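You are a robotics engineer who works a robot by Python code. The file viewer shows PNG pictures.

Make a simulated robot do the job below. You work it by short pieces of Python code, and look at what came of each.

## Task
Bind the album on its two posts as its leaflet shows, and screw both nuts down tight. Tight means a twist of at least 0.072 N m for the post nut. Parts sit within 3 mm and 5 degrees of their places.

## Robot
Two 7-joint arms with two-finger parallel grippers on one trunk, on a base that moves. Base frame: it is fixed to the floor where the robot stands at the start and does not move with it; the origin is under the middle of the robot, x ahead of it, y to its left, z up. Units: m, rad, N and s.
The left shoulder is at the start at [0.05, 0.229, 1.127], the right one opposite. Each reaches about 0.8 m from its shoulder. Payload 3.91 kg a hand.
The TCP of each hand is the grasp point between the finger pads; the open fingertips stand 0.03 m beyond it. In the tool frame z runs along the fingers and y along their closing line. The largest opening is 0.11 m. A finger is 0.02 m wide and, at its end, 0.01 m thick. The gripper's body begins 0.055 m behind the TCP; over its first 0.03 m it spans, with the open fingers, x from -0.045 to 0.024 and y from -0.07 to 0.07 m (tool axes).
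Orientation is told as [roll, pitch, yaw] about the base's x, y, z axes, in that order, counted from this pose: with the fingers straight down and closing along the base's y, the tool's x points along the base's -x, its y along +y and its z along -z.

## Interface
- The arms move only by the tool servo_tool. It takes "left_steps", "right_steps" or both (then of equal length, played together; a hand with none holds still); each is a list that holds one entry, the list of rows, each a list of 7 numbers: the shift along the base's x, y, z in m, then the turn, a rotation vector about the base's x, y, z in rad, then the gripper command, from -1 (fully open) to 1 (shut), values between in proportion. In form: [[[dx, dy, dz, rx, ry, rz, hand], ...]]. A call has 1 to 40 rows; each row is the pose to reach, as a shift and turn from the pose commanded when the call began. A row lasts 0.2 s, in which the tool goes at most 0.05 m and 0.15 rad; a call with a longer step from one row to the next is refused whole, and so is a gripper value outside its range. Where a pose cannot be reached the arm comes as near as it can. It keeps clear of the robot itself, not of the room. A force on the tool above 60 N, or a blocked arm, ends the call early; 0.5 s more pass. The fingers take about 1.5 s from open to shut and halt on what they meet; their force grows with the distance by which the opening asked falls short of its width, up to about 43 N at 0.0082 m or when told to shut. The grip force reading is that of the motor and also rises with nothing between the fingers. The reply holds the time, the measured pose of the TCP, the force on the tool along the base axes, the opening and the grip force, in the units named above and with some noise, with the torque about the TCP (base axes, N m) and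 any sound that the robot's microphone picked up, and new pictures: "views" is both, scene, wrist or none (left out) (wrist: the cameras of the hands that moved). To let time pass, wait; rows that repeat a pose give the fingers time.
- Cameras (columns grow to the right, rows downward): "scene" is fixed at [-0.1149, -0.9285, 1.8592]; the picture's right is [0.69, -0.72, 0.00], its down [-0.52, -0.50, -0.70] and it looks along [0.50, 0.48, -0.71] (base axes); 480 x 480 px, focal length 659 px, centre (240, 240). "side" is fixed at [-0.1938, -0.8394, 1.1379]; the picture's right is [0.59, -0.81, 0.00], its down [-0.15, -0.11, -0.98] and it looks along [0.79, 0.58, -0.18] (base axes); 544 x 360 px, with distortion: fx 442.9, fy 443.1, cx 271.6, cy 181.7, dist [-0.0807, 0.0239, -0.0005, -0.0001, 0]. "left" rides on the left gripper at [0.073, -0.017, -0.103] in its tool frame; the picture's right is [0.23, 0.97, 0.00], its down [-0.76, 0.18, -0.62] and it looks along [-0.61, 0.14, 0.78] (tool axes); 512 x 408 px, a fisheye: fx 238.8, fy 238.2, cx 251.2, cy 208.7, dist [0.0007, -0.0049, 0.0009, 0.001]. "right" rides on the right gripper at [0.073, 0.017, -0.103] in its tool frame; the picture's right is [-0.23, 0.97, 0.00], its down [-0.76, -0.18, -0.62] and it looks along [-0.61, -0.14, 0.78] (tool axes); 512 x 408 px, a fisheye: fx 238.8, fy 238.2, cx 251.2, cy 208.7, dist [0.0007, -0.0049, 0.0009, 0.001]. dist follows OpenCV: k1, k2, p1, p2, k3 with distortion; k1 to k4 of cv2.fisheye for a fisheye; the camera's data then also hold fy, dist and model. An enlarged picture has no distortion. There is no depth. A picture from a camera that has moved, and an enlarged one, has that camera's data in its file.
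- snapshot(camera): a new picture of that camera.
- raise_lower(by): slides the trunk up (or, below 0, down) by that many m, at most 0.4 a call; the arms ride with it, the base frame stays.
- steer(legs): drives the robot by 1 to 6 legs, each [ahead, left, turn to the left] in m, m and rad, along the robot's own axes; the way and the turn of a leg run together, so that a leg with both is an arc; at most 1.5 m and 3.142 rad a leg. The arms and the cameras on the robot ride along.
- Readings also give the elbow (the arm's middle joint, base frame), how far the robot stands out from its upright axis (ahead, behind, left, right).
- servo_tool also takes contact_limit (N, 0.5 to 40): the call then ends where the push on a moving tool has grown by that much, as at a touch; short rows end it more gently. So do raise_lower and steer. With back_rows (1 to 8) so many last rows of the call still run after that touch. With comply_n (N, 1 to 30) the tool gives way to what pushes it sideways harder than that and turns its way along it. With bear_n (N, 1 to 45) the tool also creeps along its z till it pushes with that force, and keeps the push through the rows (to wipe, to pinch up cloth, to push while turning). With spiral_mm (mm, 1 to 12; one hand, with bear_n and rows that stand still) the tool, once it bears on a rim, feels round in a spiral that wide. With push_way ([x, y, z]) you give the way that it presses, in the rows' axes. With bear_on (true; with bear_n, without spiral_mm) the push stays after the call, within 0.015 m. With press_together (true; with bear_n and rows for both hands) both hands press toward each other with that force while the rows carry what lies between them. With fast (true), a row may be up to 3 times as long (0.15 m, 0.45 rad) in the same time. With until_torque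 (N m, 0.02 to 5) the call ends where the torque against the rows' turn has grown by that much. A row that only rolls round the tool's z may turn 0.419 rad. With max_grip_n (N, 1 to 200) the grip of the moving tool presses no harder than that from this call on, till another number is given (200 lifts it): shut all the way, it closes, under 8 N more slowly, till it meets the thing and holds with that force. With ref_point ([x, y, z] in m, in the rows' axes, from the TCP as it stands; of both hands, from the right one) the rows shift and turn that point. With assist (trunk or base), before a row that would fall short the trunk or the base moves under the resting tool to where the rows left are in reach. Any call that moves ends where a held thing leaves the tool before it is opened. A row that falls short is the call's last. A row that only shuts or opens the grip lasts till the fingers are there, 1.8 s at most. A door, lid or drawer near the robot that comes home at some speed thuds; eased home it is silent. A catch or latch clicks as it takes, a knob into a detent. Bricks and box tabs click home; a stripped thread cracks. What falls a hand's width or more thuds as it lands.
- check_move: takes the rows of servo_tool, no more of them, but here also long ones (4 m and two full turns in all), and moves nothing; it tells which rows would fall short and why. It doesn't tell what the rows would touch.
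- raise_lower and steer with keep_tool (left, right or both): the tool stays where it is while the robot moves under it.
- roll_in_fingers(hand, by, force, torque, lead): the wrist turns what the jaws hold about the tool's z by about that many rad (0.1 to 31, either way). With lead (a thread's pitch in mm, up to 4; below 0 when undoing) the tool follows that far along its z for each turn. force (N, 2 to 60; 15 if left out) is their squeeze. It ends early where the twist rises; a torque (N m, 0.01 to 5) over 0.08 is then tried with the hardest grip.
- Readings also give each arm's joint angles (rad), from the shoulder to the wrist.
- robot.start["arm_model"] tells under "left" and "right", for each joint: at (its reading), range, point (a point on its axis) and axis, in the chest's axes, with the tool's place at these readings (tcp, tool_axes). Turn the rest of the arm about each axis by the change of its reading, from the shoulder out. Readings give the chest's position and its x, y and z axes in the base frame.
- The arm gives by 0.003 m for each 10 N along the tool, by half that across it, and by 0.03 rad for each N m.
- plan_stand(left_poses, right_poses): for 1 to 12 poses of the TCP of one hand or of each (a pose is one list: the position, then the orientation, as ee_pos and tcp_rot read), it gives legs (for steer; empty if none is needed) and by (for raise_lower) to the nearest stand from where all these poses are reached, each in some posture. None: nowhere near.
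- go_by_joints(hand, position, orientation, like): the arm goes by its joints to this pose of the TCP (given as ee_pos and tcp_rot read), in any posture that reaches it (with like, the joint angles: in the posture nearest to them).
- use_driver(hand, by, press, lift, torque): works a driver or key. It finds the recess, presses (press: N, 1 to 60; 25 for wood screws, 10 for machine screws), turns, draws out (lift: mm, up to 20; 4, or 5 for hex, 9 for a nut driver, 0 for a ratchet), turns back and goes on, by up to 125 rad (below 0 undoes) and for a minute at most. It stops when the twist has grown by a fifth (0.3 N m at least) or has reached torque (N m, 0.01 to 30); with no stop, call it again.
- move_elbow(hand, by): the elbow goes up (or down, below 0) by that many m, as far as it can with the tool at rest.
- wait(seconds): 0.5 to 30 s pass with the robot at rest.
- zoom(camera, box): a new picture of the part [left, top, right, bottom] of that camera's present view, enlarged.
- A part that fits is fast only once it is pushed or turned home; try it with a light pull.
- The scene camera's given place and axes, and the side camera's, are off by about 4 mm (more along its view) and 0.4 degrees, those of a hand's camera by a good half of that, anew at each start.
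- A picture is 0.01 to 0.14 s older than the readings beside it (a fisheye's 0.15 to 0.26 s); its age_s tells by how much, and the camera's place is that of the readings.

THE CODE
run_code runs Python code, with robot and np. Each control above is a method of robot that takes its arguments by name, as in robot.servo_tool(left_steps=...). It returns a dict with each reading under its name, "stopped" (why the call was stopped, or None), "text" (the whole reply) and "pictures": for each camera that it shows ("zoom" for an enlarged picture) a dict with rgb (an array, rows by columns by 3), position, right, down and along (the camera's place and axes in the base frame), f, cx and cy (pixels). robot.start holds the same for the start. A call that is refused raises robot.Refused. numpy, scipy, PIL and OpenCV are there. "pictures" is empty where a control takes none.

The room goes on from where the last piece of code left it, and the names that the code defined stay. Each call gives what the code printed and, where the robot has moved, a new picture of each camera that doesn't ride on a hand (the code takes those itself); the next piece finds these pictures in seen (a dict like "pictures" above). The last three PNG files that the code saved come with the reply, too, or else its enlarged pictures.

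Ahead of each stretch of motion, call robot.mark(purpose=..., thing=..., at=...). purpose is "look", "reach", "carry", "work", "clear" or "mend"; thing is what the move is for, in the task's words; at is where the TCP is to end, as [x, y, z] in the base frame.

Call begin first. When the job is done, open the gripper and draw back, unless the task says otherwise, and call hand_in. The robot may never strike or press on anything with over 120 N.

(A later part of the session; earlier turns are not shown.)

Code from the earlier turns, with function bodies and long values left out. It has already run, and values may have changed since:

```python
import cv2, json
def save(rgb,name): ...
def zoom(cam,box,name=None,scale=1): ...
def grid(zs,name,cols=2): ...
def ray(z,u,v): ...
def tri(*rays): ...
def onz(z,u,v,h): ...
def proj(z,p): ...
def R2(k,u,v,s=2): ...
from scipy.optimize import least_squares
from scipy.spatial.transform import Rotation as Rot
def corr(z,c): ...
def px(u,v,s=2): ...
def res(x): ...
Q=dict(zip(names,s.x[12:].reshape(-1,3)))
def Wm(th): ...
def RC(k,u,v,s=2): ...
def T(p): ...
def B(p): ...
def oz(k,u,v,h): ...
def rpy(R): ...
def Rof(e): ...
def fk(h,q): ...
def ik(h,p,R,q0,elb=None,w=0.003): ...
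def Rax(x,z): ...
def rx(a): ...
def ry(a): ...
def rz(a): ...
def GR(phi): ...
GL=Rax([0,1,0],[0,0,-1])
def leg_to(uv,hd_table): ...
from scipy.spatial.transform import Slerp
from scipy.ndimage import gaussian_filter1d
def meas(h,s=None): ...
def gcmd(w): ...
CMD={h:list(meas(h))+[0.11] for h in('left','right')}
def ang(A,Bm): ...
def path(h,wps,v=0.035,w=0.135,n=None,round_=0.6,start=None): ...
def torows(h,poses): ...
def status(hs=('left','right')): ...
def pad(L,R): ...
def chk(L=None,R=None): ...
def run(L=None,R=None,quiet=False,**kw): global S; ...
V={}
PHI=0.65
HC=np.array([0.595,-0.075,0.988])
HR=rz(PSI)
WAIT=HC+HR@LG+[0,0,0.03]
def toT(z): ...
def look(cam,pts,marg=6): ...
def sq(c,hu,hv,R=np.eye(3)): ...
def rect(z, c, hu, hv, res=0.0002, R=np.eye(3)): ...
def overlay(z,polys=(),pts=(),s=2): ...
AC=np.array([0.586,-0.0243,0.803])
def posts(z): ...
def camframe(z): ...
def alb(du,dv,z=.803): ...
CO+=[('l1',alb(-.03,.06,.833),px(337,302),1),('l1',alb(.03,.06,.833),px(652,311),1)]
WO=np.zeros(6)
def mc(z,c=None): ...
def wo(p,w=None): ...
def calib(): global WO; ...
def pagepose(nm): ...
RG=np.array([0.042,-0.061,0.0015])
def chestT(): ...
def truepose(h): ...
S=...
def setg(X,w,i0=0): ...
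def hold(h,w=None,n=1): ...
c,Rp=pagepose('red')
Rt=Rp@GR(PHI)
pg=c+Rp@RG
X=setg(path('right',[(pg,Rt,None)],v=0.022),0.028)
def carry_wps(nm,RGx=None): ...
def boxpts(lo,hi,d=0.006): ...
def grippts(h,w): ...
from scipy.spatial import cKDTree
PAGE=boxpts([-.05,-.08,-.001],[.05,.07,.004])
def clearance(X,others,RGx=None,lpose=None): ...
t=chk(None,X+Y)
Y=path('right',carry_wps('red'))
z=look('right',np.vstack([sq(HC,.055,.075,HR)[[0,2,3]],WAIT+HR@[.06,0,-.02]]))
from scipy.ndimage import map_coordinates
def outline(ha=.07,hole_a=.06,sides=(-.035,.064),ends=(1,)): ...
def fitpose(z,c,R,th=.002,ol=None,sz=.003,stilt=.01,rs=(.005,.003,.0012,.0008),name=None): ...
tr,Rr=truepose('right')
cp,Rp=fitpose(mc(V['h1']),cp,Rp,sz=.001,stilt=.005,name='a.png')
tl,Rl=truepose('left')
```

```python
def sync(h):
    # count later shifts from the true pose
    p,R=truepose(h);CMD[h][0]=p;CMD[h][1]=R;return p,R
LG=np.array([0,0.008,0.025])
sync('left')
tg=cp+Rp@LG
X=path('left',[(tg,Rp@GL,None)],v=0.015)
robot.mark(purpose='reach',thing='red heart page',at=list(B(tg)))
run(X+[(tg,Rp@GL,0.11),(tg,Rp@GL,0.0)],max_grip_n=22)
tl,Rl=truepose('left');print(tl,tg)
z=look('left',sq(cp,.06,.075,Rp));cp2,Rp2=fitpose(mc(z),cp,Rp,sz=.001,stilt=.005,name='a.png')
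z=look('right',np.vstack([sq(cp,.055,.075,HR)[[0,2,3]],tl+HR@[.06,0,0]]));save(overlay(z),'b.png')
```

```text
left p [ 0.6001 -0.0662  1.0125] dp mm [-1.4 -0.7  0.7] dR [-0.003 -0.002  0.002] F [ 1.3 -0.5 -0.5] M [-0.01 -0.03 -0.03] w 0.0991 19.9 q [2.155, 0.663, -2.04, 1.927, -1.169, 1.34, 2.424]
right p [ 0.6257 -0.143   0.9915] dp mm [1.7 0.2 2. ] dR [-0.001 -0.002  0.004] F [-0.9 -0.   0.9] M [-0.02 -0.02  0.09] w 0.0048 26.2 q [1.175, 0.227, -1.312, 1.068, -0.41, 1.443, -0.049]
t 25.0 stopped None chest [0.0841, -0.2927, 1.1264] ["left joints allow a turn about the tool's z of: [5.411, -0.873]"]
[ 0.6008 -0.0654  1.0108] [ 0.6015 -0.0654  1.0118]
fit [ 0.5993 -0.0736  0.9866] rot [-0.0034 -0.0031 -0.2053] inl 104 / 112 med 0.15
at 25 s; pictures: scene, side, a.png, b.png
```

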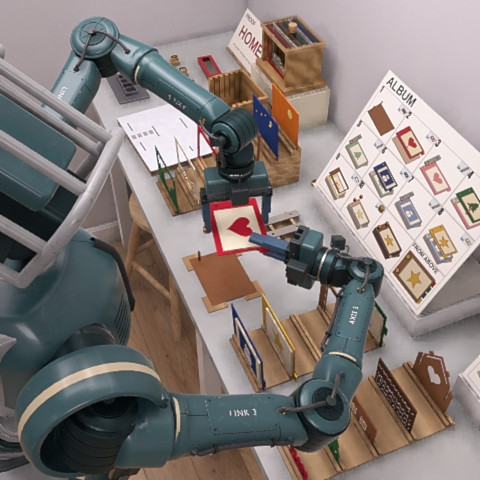

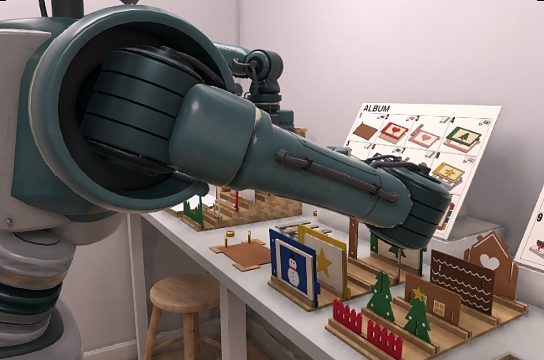

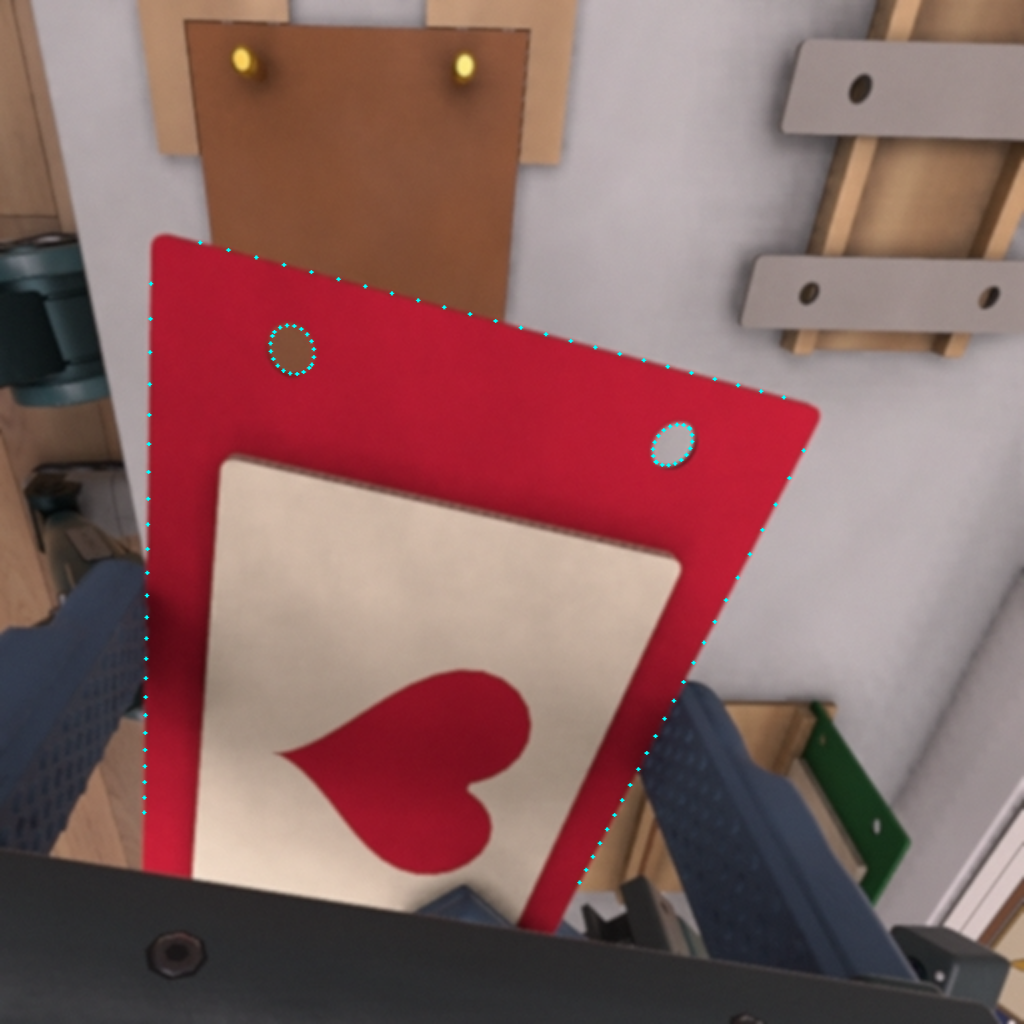

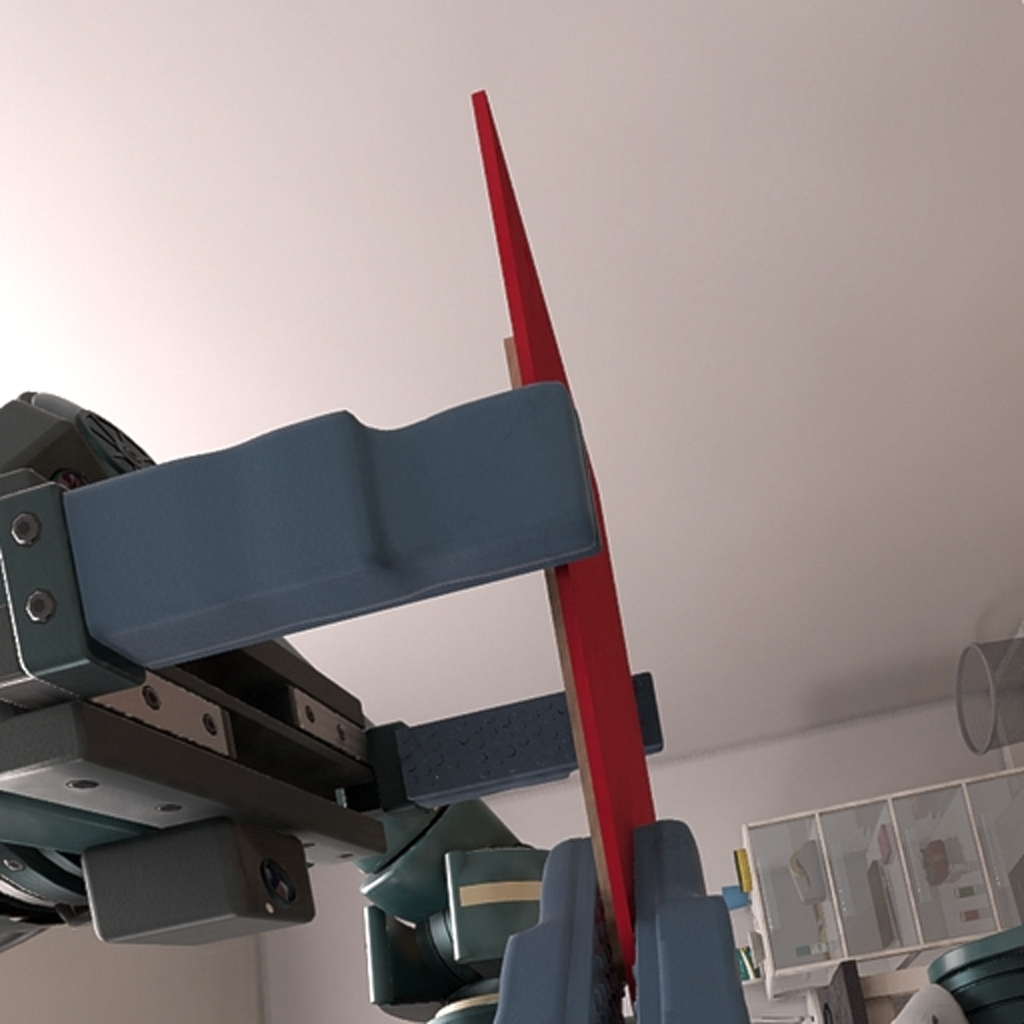

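```python
def pregrasp(nm,back=0.085,RGx=None):
    c,Rp=pagepose(nm);Rt=Rp@GR(PHI);pg=c+Rp@(RG if RGx is None else RGx)
    return pg-Rt[:,2]*back,pg,Rt
def gclear(X,others,h='right'):
    ob=[boxpts([.53,-.55,.8],[.83,-.383,.89]),boxpts([.82,-.48,.8],[.83,-.40,.922])]+[pagepose(n)[0]+PAGE@pagepose(n)[1].T for n in others]
    ob.append(np.array([[.868+.58*dz,v,.863+dz] for v in np.arange(-.32,.11,.008) for dz in np.arange(0,.27,.008)]))
    t1=cKDTree(np.vstack(ob));return [int(1000*t1.query(p+grippts(h,max(g,.006))@R.T)[0].min()) for p,R,g in X]
def away(nxt,RGx=None):
    p,R,_=CMD['right'];pre,pg,Rt=pregrasp(nxt,RGx=RGx)
    b=p-R[:,2]*0.07
    return [(p,R,0.028)]+path('right',[(b,R,None,.8),(pre,Rt,None)],start=(p,R,0.028))
RA=Rot.from_rotvec([0,0,WO[5]]).as_matrix()
def inhand(c,R):
    t,Rl=truepose('left');return Rl.T@(c-t),Rl.T@R
def toolfor(c,R,ih):
    Rl=R@ih[1].T;return c-Rl@ih[0],Rl
ih=inhand(cp2,Rp2);print(ih)
sync('left')
hov=wo(AC)*[1,1,0]+[0,0,0.838]
th_,Rh=toolfor(hov,RA,ih)
XR=away('gr');print(gclear(XR,['blue','yel','br','gr']))
XL=hold('left',n=5)+path('left',[(th_+[0,-0.008,0.035],Rh,None),(th_,Rh,None,.5)])
t=chk(XL,XR)
if 'every row' in t:
    robot.mark(purpose='carry',thing='red heart page',at=list(B(th_)))
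    run(XL,XR)
    tl,Rl=truepose('left');print(tl-th_)
    cp=tl+Rl@ih[0];Rp=Rl@ih[1]
    z=look('left',sq(cp+[0,.03,0],.06,.06,Rp));V['v1']=z;cp,Rp=fitpose(mc(z),cp,Rp,sz=.001,stilt=.02,name='a.png')
    zs=[look('left',sq(p,.008,.008),2) for p in wo(posts(.835))];V['v1a'],V['v1b']=zs
    grid([{'rgb':overlay(mc(z),[],wo(posts(.833)),1)} for z in zs],'b.png')
    save(overlay(look('side',sq(cp,.06,.08))),'c.png')
```

```text
(array([-0.0082,  0.    ,  0.0242]), array([[-0.0004,  1.    , -0.0011],
       [ 1.    ,  0.0004,  0.0028],
       [ 0.0028, -0.0011, -1.    ]]))
[32, 29, 25, 25, 27, 30, 30, 36, 47, 39, 34, 33, 37, 33, 30, 31, 35, 38]
check: 18 every row is in reach
left p [ 0.5828 -0.0193  0.8618] dp mm [-0.4 -2.1 -0.4] dR [ 0.007 -0.003 -0.005] F [-0.6 -0.7 -1. ] M [ 0.04 -0.01 -0.02] w 0.0991 20.0 q [1.885, 0.771, -2.211, 2.016, -1.545, 1.103, 2.686]
right p [ 0.7868 -0.3631  0.963 ] dp mm [ 1.4  0.2 -0.8] dR [ 0.002 -0.    -0.002] F [-0.2  0.9 -0.1] M [ 0.    0.02 -0.01] w 0.0281 0.0 q [1.435, 0.674, -1.374, 1.216, -1.175, 1.25, -1.086]
t 29.5 stopped None chest [0.0841, -0.2927, 1.1265] ["left joints allow a turn about the tool's z of: [5.585, -0.349]", "right joints allow a turn about the tool's z of: [4.538, -1.92]"]
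[-0.0001 -0.0005  0.0005]
fit [ 0.5832 -0.022   0.8381] rot [ 0.0076 -0.0069 -0.002 ] inl 80 / 112 med 0.41
at 30 s; pictures: scene, side, a.png, b.png, c.png
```

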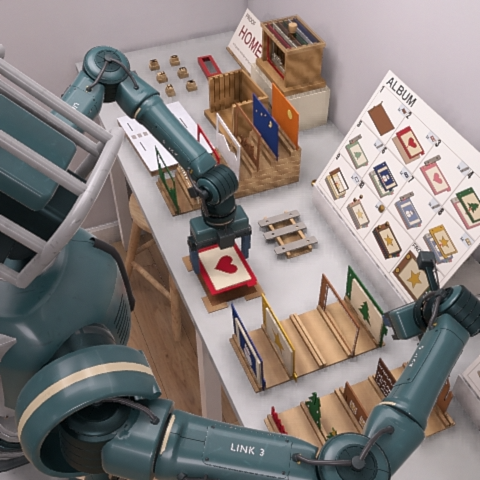

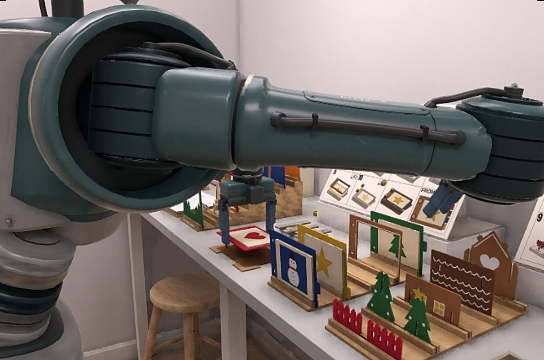

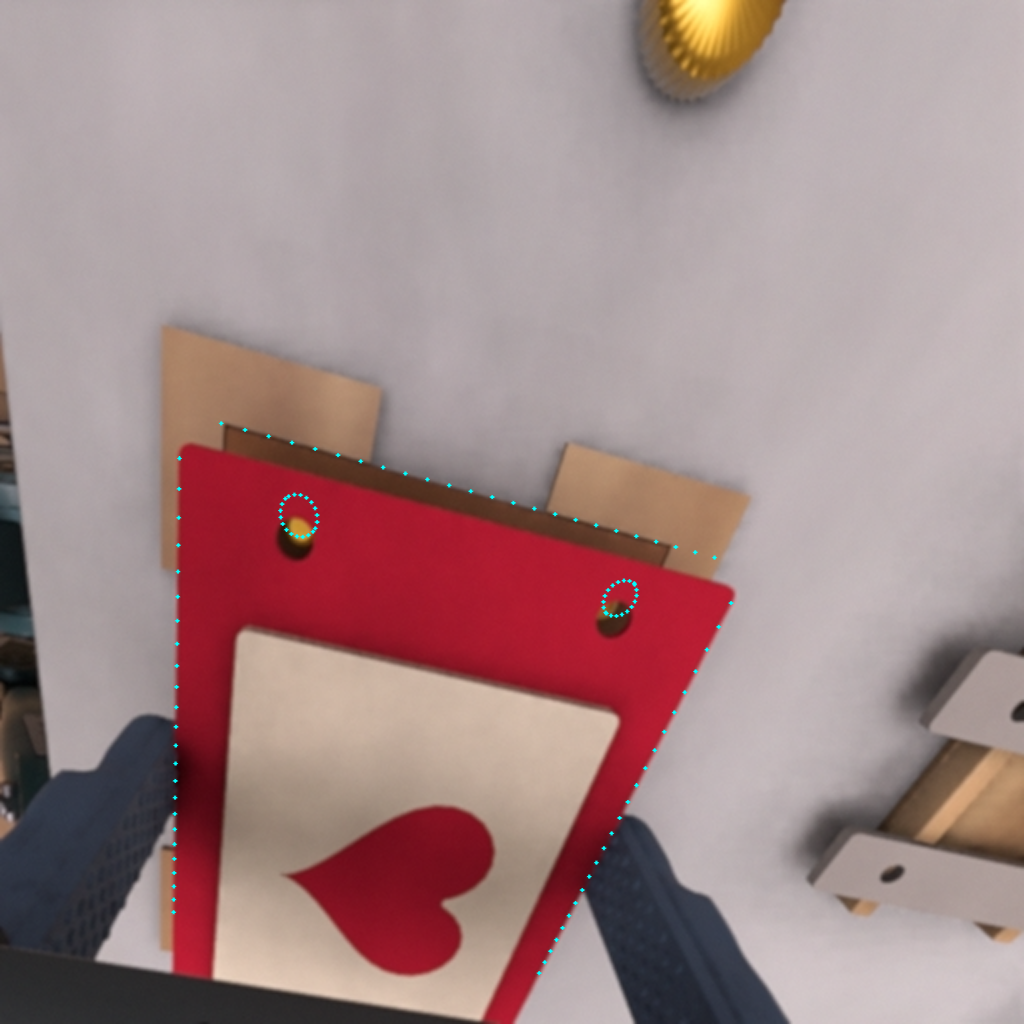

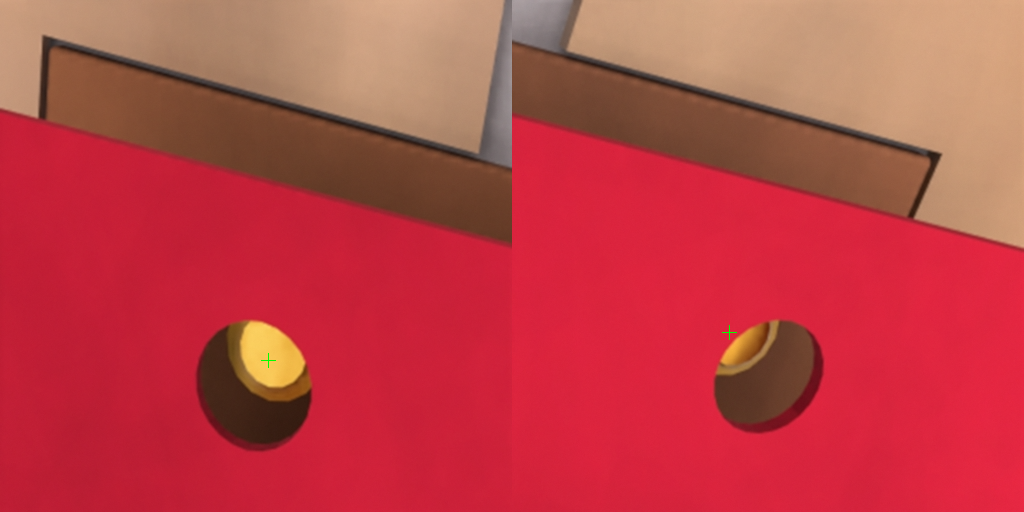

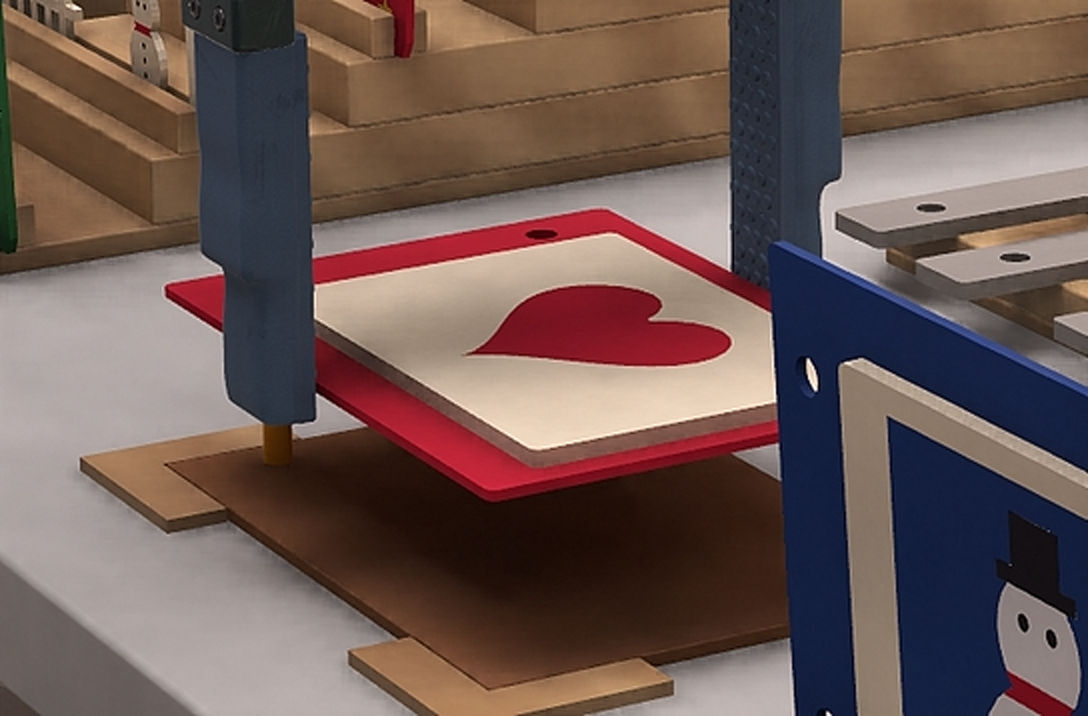

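```python
CO+=[('v1a',alb(-.03,.06,.833),px(272,353,1),2),('v1b',alb(.03,.06,.833),px(227,335,1),4),('v1',alb(-.063,.083),px(163,325),.6),('v1',alb(.063,.083),px(751,497),.6),
     ('v1a',alb(-.0504,.0704),px(43,36,1),3),('v1b',alb(.0504,.0704),px(430,154,1),3)]
calib();RA=rz(WO[5])
cp=tl+Rl@ih[0];Rp=Rl@ih[1]
cp,Rp=fitpose(mc(V['v1']),cp,Rp,sz=.001,stilt=.01,rs=(.0015,.001,.0008),name='a.png')
def holes(c,R,a=.06,n=0): return np.array([c+R@[b,a,n] for b in(-.03,.03)])
print(wo(posts(.833)),'\n',(holes(cp,Rp)-wo(posts(.833)))*1e3)
grid([{'rgb':overlay(mc(z),[],list(wo(posts(.833)))+list(holes(cp,Rp,n=.001)),1)} for z in zs],'b.png')
print(inhand(cp,Rp))
```

```text
MC {'left': array([ 0.0016, -0.0016, -0.0001, -0.0026,  0.0029,  0.0057]), 'right': array([-0.0002, -0.0016, -0.0005,  0.0004,  0.001 , -0.0028])} WO [-0.0029 -0.0013 -0.0014 -0.0004 -0.0003  0.0033] rms 0.8306365204539257
fit [ 0.5827 -0.0263  0.838 ] rot [ 0.0097 -0.0044 -0.0001] inl 106 / 112 med 0.24
[[0.5529 0.0343 0.8316]
 [0.6129 0.0345 0.8316]] 
 [[-0.1816 -0.5865  6.854 ]
 [-0.1819 -0.7913  7.0981]]
(array([-0.0088, -0.0005,  0.0247]), array([[ 0.0013,  1.    , -0.0037],
       [ 1.    , -0.0013,  0.0008],
       [ 0.0008, -0.0037, -1.    ]]))
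at 30 s; pictures: a.png, b.png
```

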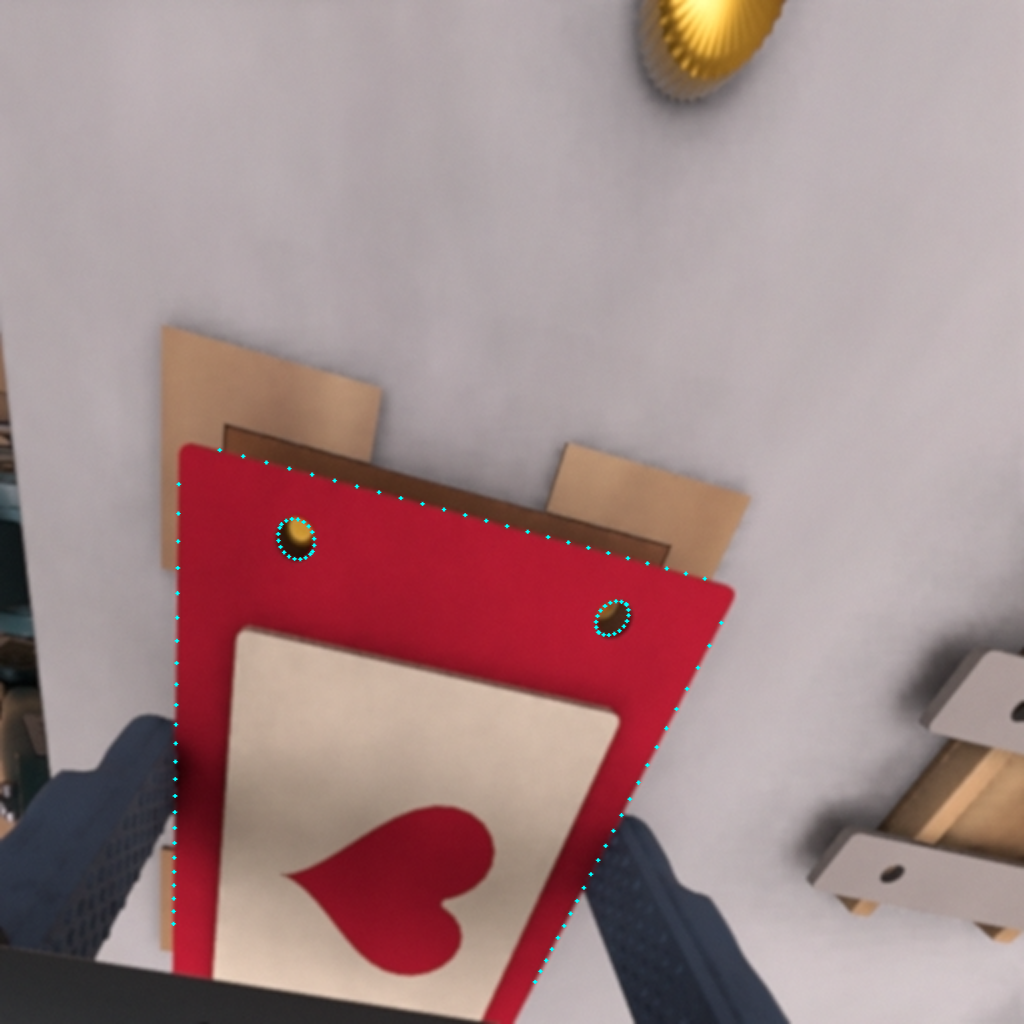

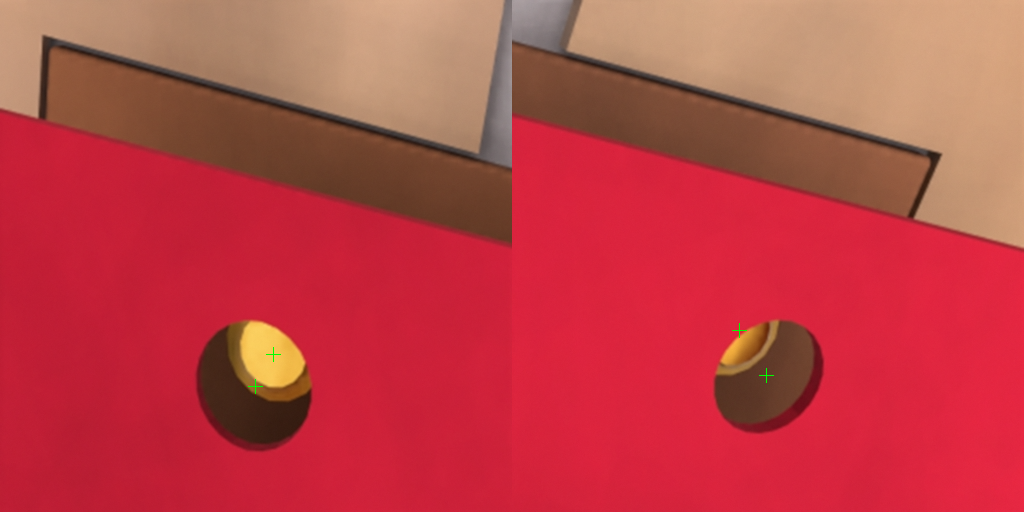

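```python
def lower(cp,Rp,zend,hole_a=.06,thing='page',lim=6):
    ih=inhand(cp,Rp);t0,R0=sync('left')
    pm=wo(posts(.833)).mean(0);c=pm-RA@[0,hole_a,0]
    t1,R1=toolfor(c*[1,1,0]+[0,0,cp[2]-0.003],RA,ih);t2,_=toolfor(c*[1,1,0]+[0,0,zend],RA,ih)
    n=int(np.ceil((t1[2]-t2[2])/0.004))
    X=[(t1+(t2-t1)*i/n,R1,0.0) for i in range(n+1)]
    robot.mark(purpose='carry',thing=thing,at=list(B(t2)))
    run(X,contact_limit=lim)
    tl,Rl=truepose('left');print('off',(tl-t2)*1e3)
    c=tl+Rl@ih[0];R=Rl@ih[1]
    zs=[look('left',sq(p,.008,.008),2) for p in wo(posts(.82))]
    grid(zs,'b.png');save(overlay(look('side',sq(wo(AC)+[0,0,.01],.06,.08))),'c.png')
    return c,R
cp,Rp=lower(cp,Rp,0.8048,thing='red heart page')
```

```text
left p [ 0.5842 -0.0182  0.833 ] dp mm [0. 0. 0.] dR [0. 0. 0.] F [-0.1  0.2  0.3] M [-0.01  0.05  0.01] w 0.0991 20.2 q [1.766, 0.782, -2.168, 1.976, -1.614, 1.093, 2.681]
right p [ 0.7867 -0.3631  0.9633] dp mm [ 1.4  0.1 -0.5] dR [ 0.003  0.001 -0.003] F [-0.3 -0.6 -0.6] M [ 0.03  0.05 -0.03] w 0.0281 0.2 q [1.436, 0.674, -1.374, 1.215, -1.173, 1.251, -1.084]
t 32.2 stopped stopped in row 9 (left hand): the force on the tool changed by as much as was asked; the commanded pose now lies on the row's line, as far along as the tool got chest [0.084, -0.2927, 1.1264] ["left joints allow a turn about the tool's z of: [5.585, -0.349]", "stopped in row 9 (left hand): the force on the tool changed by as much as was asked; the commanded pose now lies on the row's line, as far along as the tool got"]
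off [ 0.5327 -1.0122  3.6209]
at 32 s; pictures: scene, side, b.png, c.png
```

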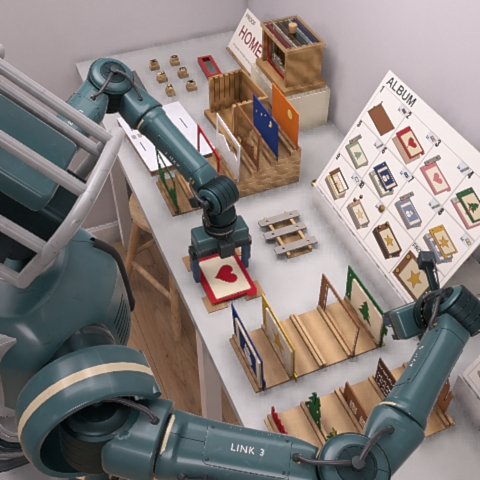

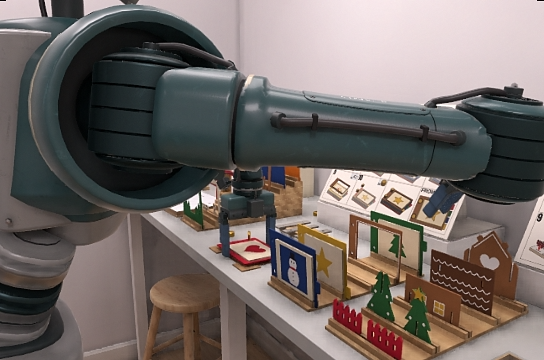

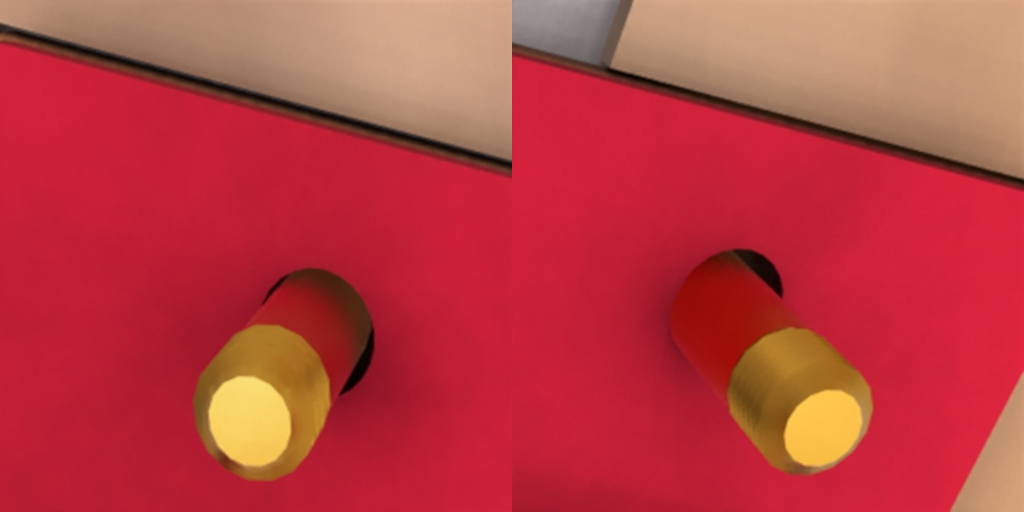

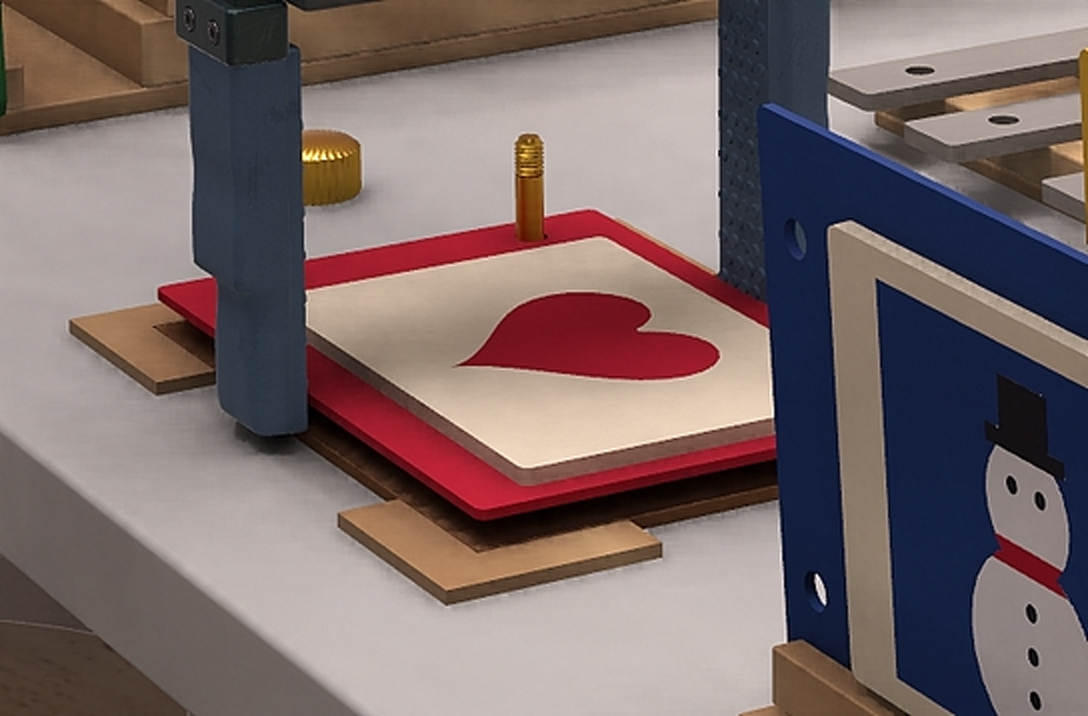

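```python
SP={1:wo((T(Q['sp1_h1'])+T(Q['sp1_h2']))/2),2:wo((T(Q['sp2_h1'])+T(Q['sp2_h2']))/2),3:wo(T(Q['sp3_h2'])-[.03,0,0])}
for k in SP: SP[k]=SP[k]-[0,0,.0015]
OLS=outline(ha=.01,hole_a=0,sides=(-.007,.007),ends=(1,-1))
def release_and(wps,thing,nextthing,R=None):
    p,R0=sync('left')
    robot.mark(purpose='clear',thing=thing,at=list(B(p)))
    run([(p,R0,0.11)],quiet=True)
    X=path('left',wps(p,R0))
    robot.mark(purpose='reach',thing=nextthing,at=list(B(X[-1][0])))
    run(X,R)
def to_spacer(k): return lambda p,R0:[(p*[1,1,0]+[0,0,0.876],R0,None,.6),(SP[k]*[1,1,0]+[-.02,0,0.876],RA@GL,None),(SP[k]+[0,0,0.044],RA@GL,None,.6)]
release_and(to_spacer(3),'red heart page','first spacer')
z=look('left',sq(SP[3],.058,.018));V['sp3']=z
cs,Rs=fitpose(mc(z),SP[3],RA,th=.003,ol=OLS,sz=.001,stilt=.003,rs=(.0026,.0015,.001,.0008),name='a.png');print(SP[3],truepose('left'))
save(overlay(look('side',sq(wo(AC)+[0,0,.01],.06,.08))),'c.png')
```

```text
left p [ 0.7591 -0.0171  0.8599] dp mm [-1.4 -0.2  0.4] dR [-0.005 -0.001  0.005] F [-0.2  0.3  0.5] M [-0.02  0.   -0.01] w 0.1101 0.1 q [1.655, 0.445, -2.007, 1.145, -1.323, 1.241, 2.168]
right p [ 0.7868 -0.3632  0.9633] dp mm [ 1.5  0.1 -0.5] dR [ 0.003  0.001 -0.003] F [-0.1 -0.8  0. ] M [-0.03 -0.01  0.  ] w 0.0281 0.0 q [1.436, 0.674, -1.374, 1.216, -1.173, 1.251, -1.084]
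t 35.0 stopped None chest [0.0842, -0.2927, 1.1264] ["left joints allow a turn about the tool's z of: [5.061, -0.873]"]
fit [ 0.7604 -0.0136  0.8204] rot [-0.0001 -0.0001 -0.0003] inl 83 / 136 med 0.46
[ 0.7605 -0.0169  0.8155] (array([ 0.7601, -0.0168,  0.859 ]), array([[-0.0082,  1.    , -0.0005],
       [ 1.    ,  0.0082, -0.0028],
       [-0.0027, -0.0005, -1.    ]]))
at 35 s; pictures: scene, side, a.png, c.png
```

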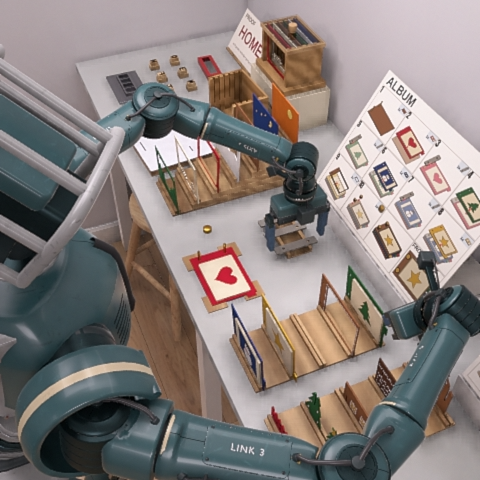

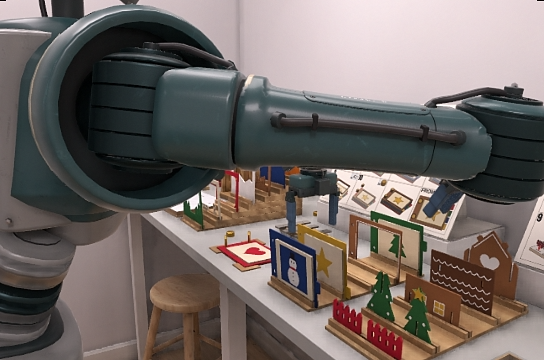

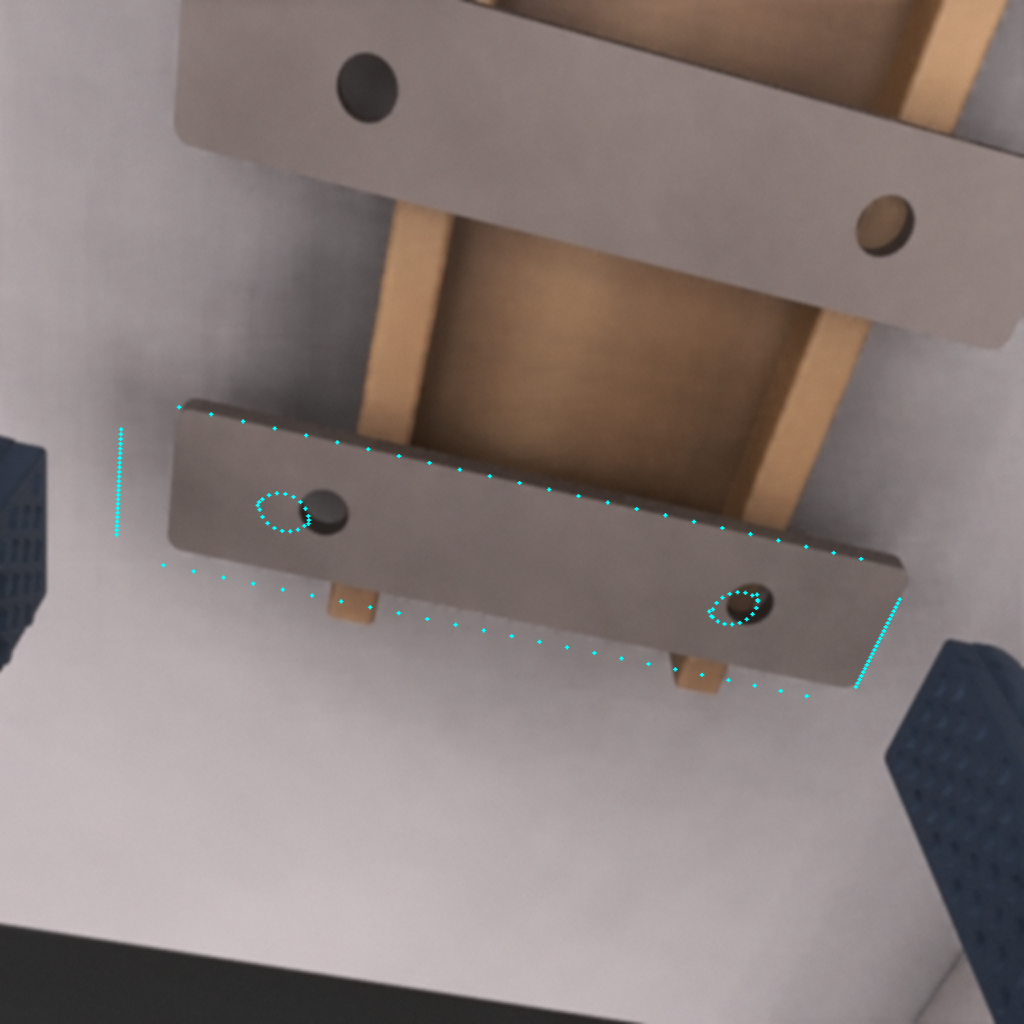

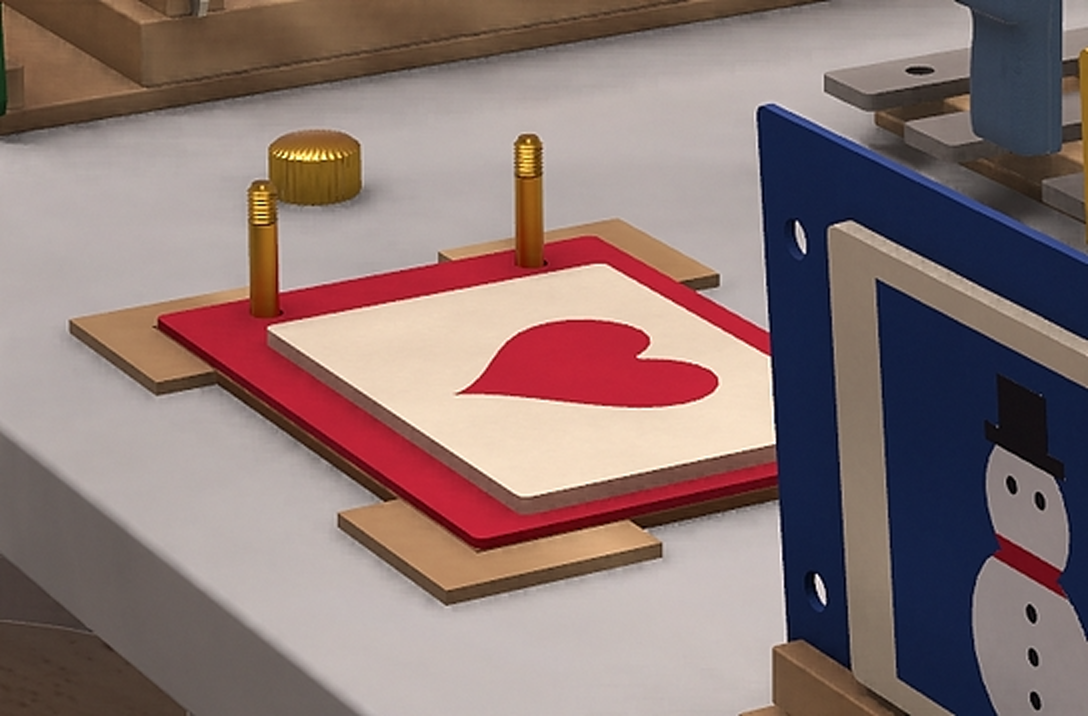

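```python
z=mc(V['sp3']);zt=SP[3][2]+.0015
for uv in((323.5,511.5),(750,603.5),(367,88),(885,226),(172,475),(884,632),(540,479),(500,622)): print(uv,onz(z,*px(*uv),zt))
print(SP)
save(rect(z,SP[3]+[0,0.025,.0015],.06,.045,.000125),'a.png')
```

```text
(323.5, 511.5) [ 0.7352 -0.014   0.817 ]
(750, 603.5) [ 0.7935 -0.0142  0.817 ]
(367, 88) [0.7329 0.0343 0.817 ]
(885, 226) [0.7911 0.0342 0.817 ]
(172, 475) [ 0.7159 -0.0134  0.817 ]
(884, 632) [ 0.8131 -0.0142  0.817 ]
(540, 479) [ 0.7612 -0.0034  0.817 ]
(500, 622) [ 0.7611 -0.0247  0.817 ]
{1: array([0.7629, 0.075 , 0.8154]), 2: array([0.758 , 0.0331, 0.8155]), 3: array([ 0.7605, -0.0169,  0.8155])}
at 35 s; pictures: a.png
```

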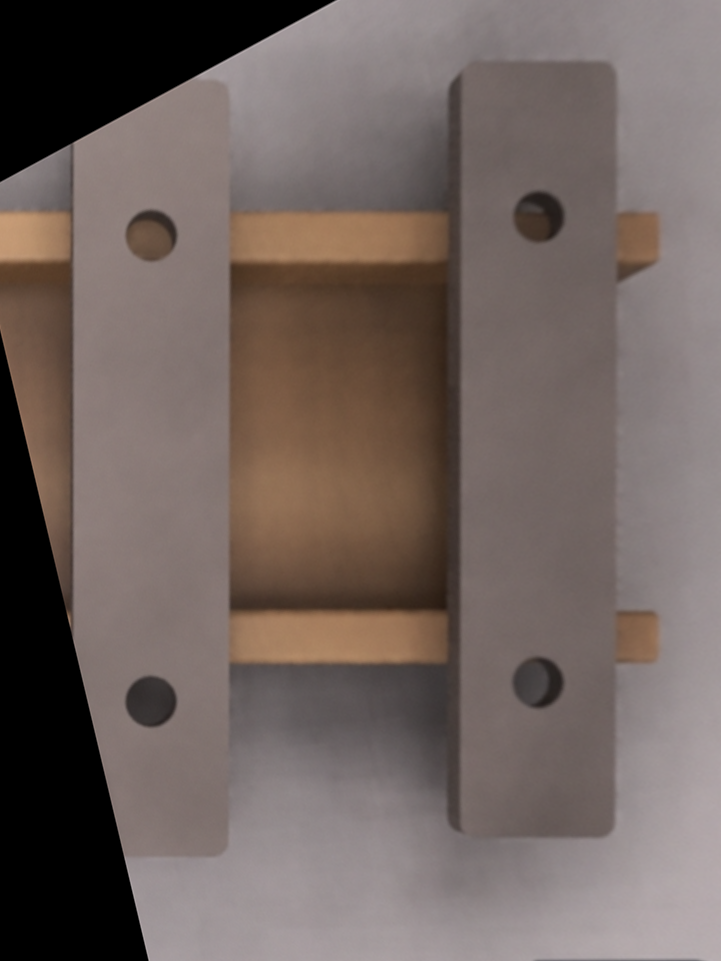

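```python
import time
z=look('left',sq(SP[3],.058,.018));V['sp3']=z
cs,Rs=fitpose(mc(z),SP[3],RA,th=.003,ol=OLS,sz=.001,stilt=.003,rs=(.0026,.0015,.001,.0008),name='a.png');print(SP[3],truepose('left'))
save(rect(mc(z),SP[3]+[0,0.025,.0015],.06,.045,.000125),'b.png')
```

```text
fit [ 0.7606 -0.0136  0.8202] rot [ 0.0001 -0.     -0.0023] inl 77 / 136 med 0.6
[ 0.7605 -0.0169  0.8155] (array([ 0.7601, -0.0168,  0.859 ]), array([[-0.0082,  1.    , -0.0005],
       [ 1.    ,  0.0082, -0.0028],
       [-0.0027, -0.0005, -1.    ]]))
at 35 s; pictures: a.png, b.png
```

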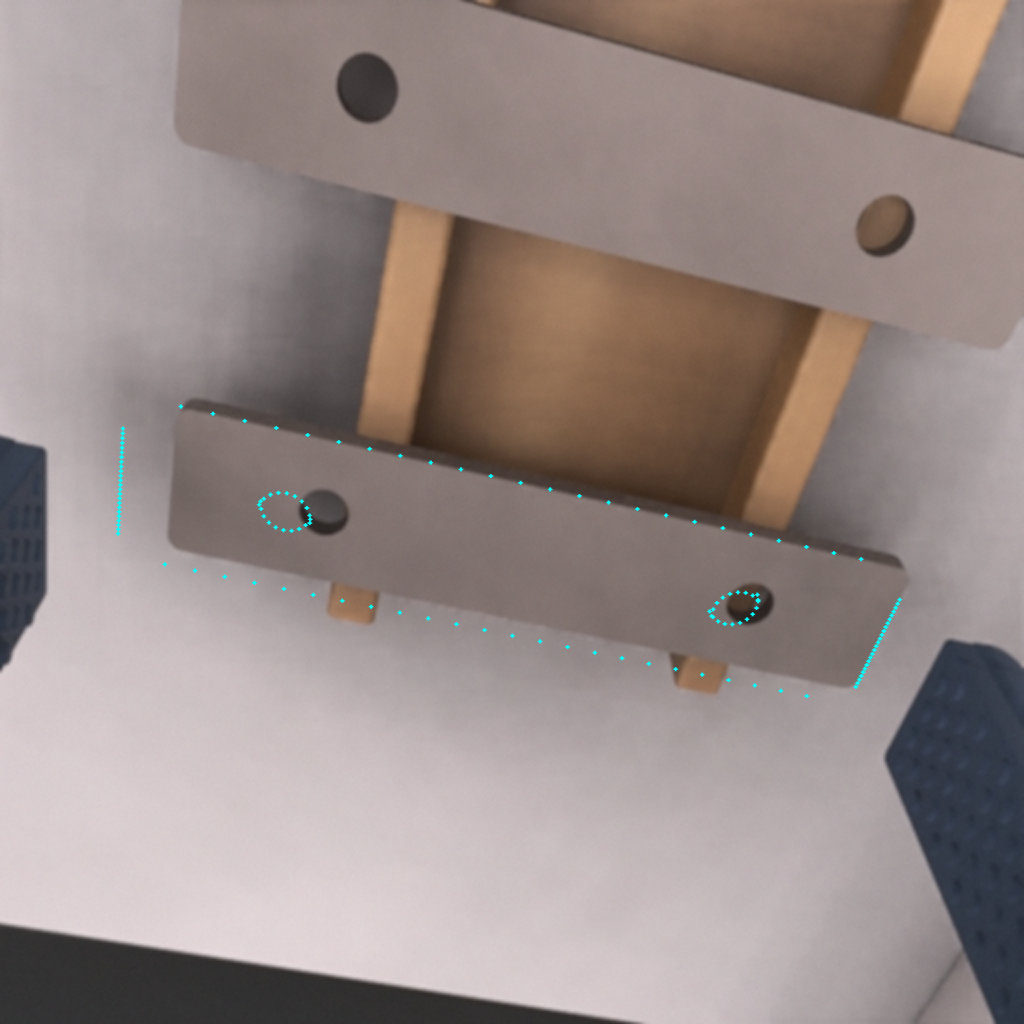

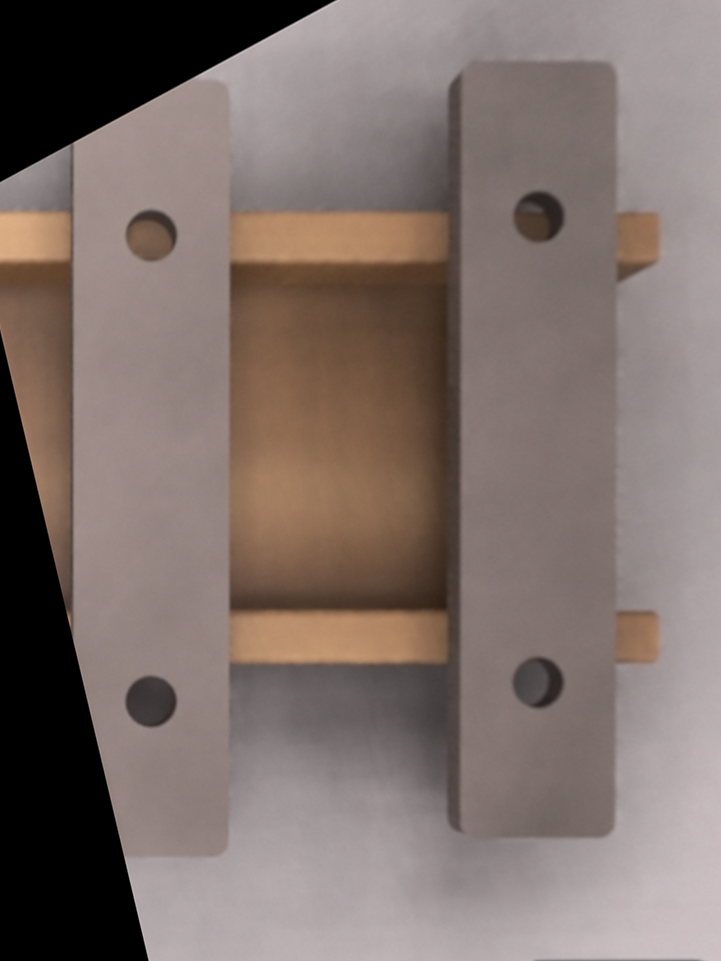

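```python
def fx(z):
    # a fixed camera's data in the hands' frame
    y=dict(z);Rw=Rot.from_rotvec(WO[3:]).as_matrix();y['position']=wo(z['position'])
    for k in('right','down','along'): y[k]=Rw@z[k]
    return y
def padpolys(t,R,w): return [[t+R@np.array([x,y,z]) for x,z in((.01,.03),(-.01,.03),(-.01,0),(.01,0))] for y in(-w/2,w/2)]
t,R=truepose('left')
for cam,nm in(('side','b.png'),('scene','c.png')):
    z=look(cam,sq(SP[3]+[0,0,.01],.07,.02));V['x'+cam]=z
    save(overlay(fx(z),padpolys(t,R,.11)+[sq(SP[3]+[0,0,.0015],.05,.01)]),nm)
S=robot.wait(seconds=0.5);status(['left'])
z=look('left',sq(SP[3],.058,.018));V['sp3b']=z
save(overlay(mc(z),padpolys(t,R,.11)+[sq(SP[3]+[0,0,.0015],.05,.01)]),'a.png');print(truepose('left'))
```

```text
left p [ 0.7589 -0.0174  0.86  ] dp mm [-1.6 -0.5  0.5] dR [-0.003 -0.003  0.005] F [ 0.5  0.  -0.3] M [ 0.01  0.01 -0.02] w 0.1101 0.0 q [1.655, 0.447, -2.007, 1.148, -1.325, 1.237, 2.171]
t 35.5 stopped None chest [0.084, -0.2927, 1.1264] []
(array([ 0.7599, -0.0168,  0.86  ]), array([[-0.0086,  1.    ,  0.0026],
       [ 1.    ,  0.0086, -0.0021],
       [-0.0021,  0.0026, -1.    ]]))
at 36 s; pictures: scene, side, b.png, c.png, a.png
```

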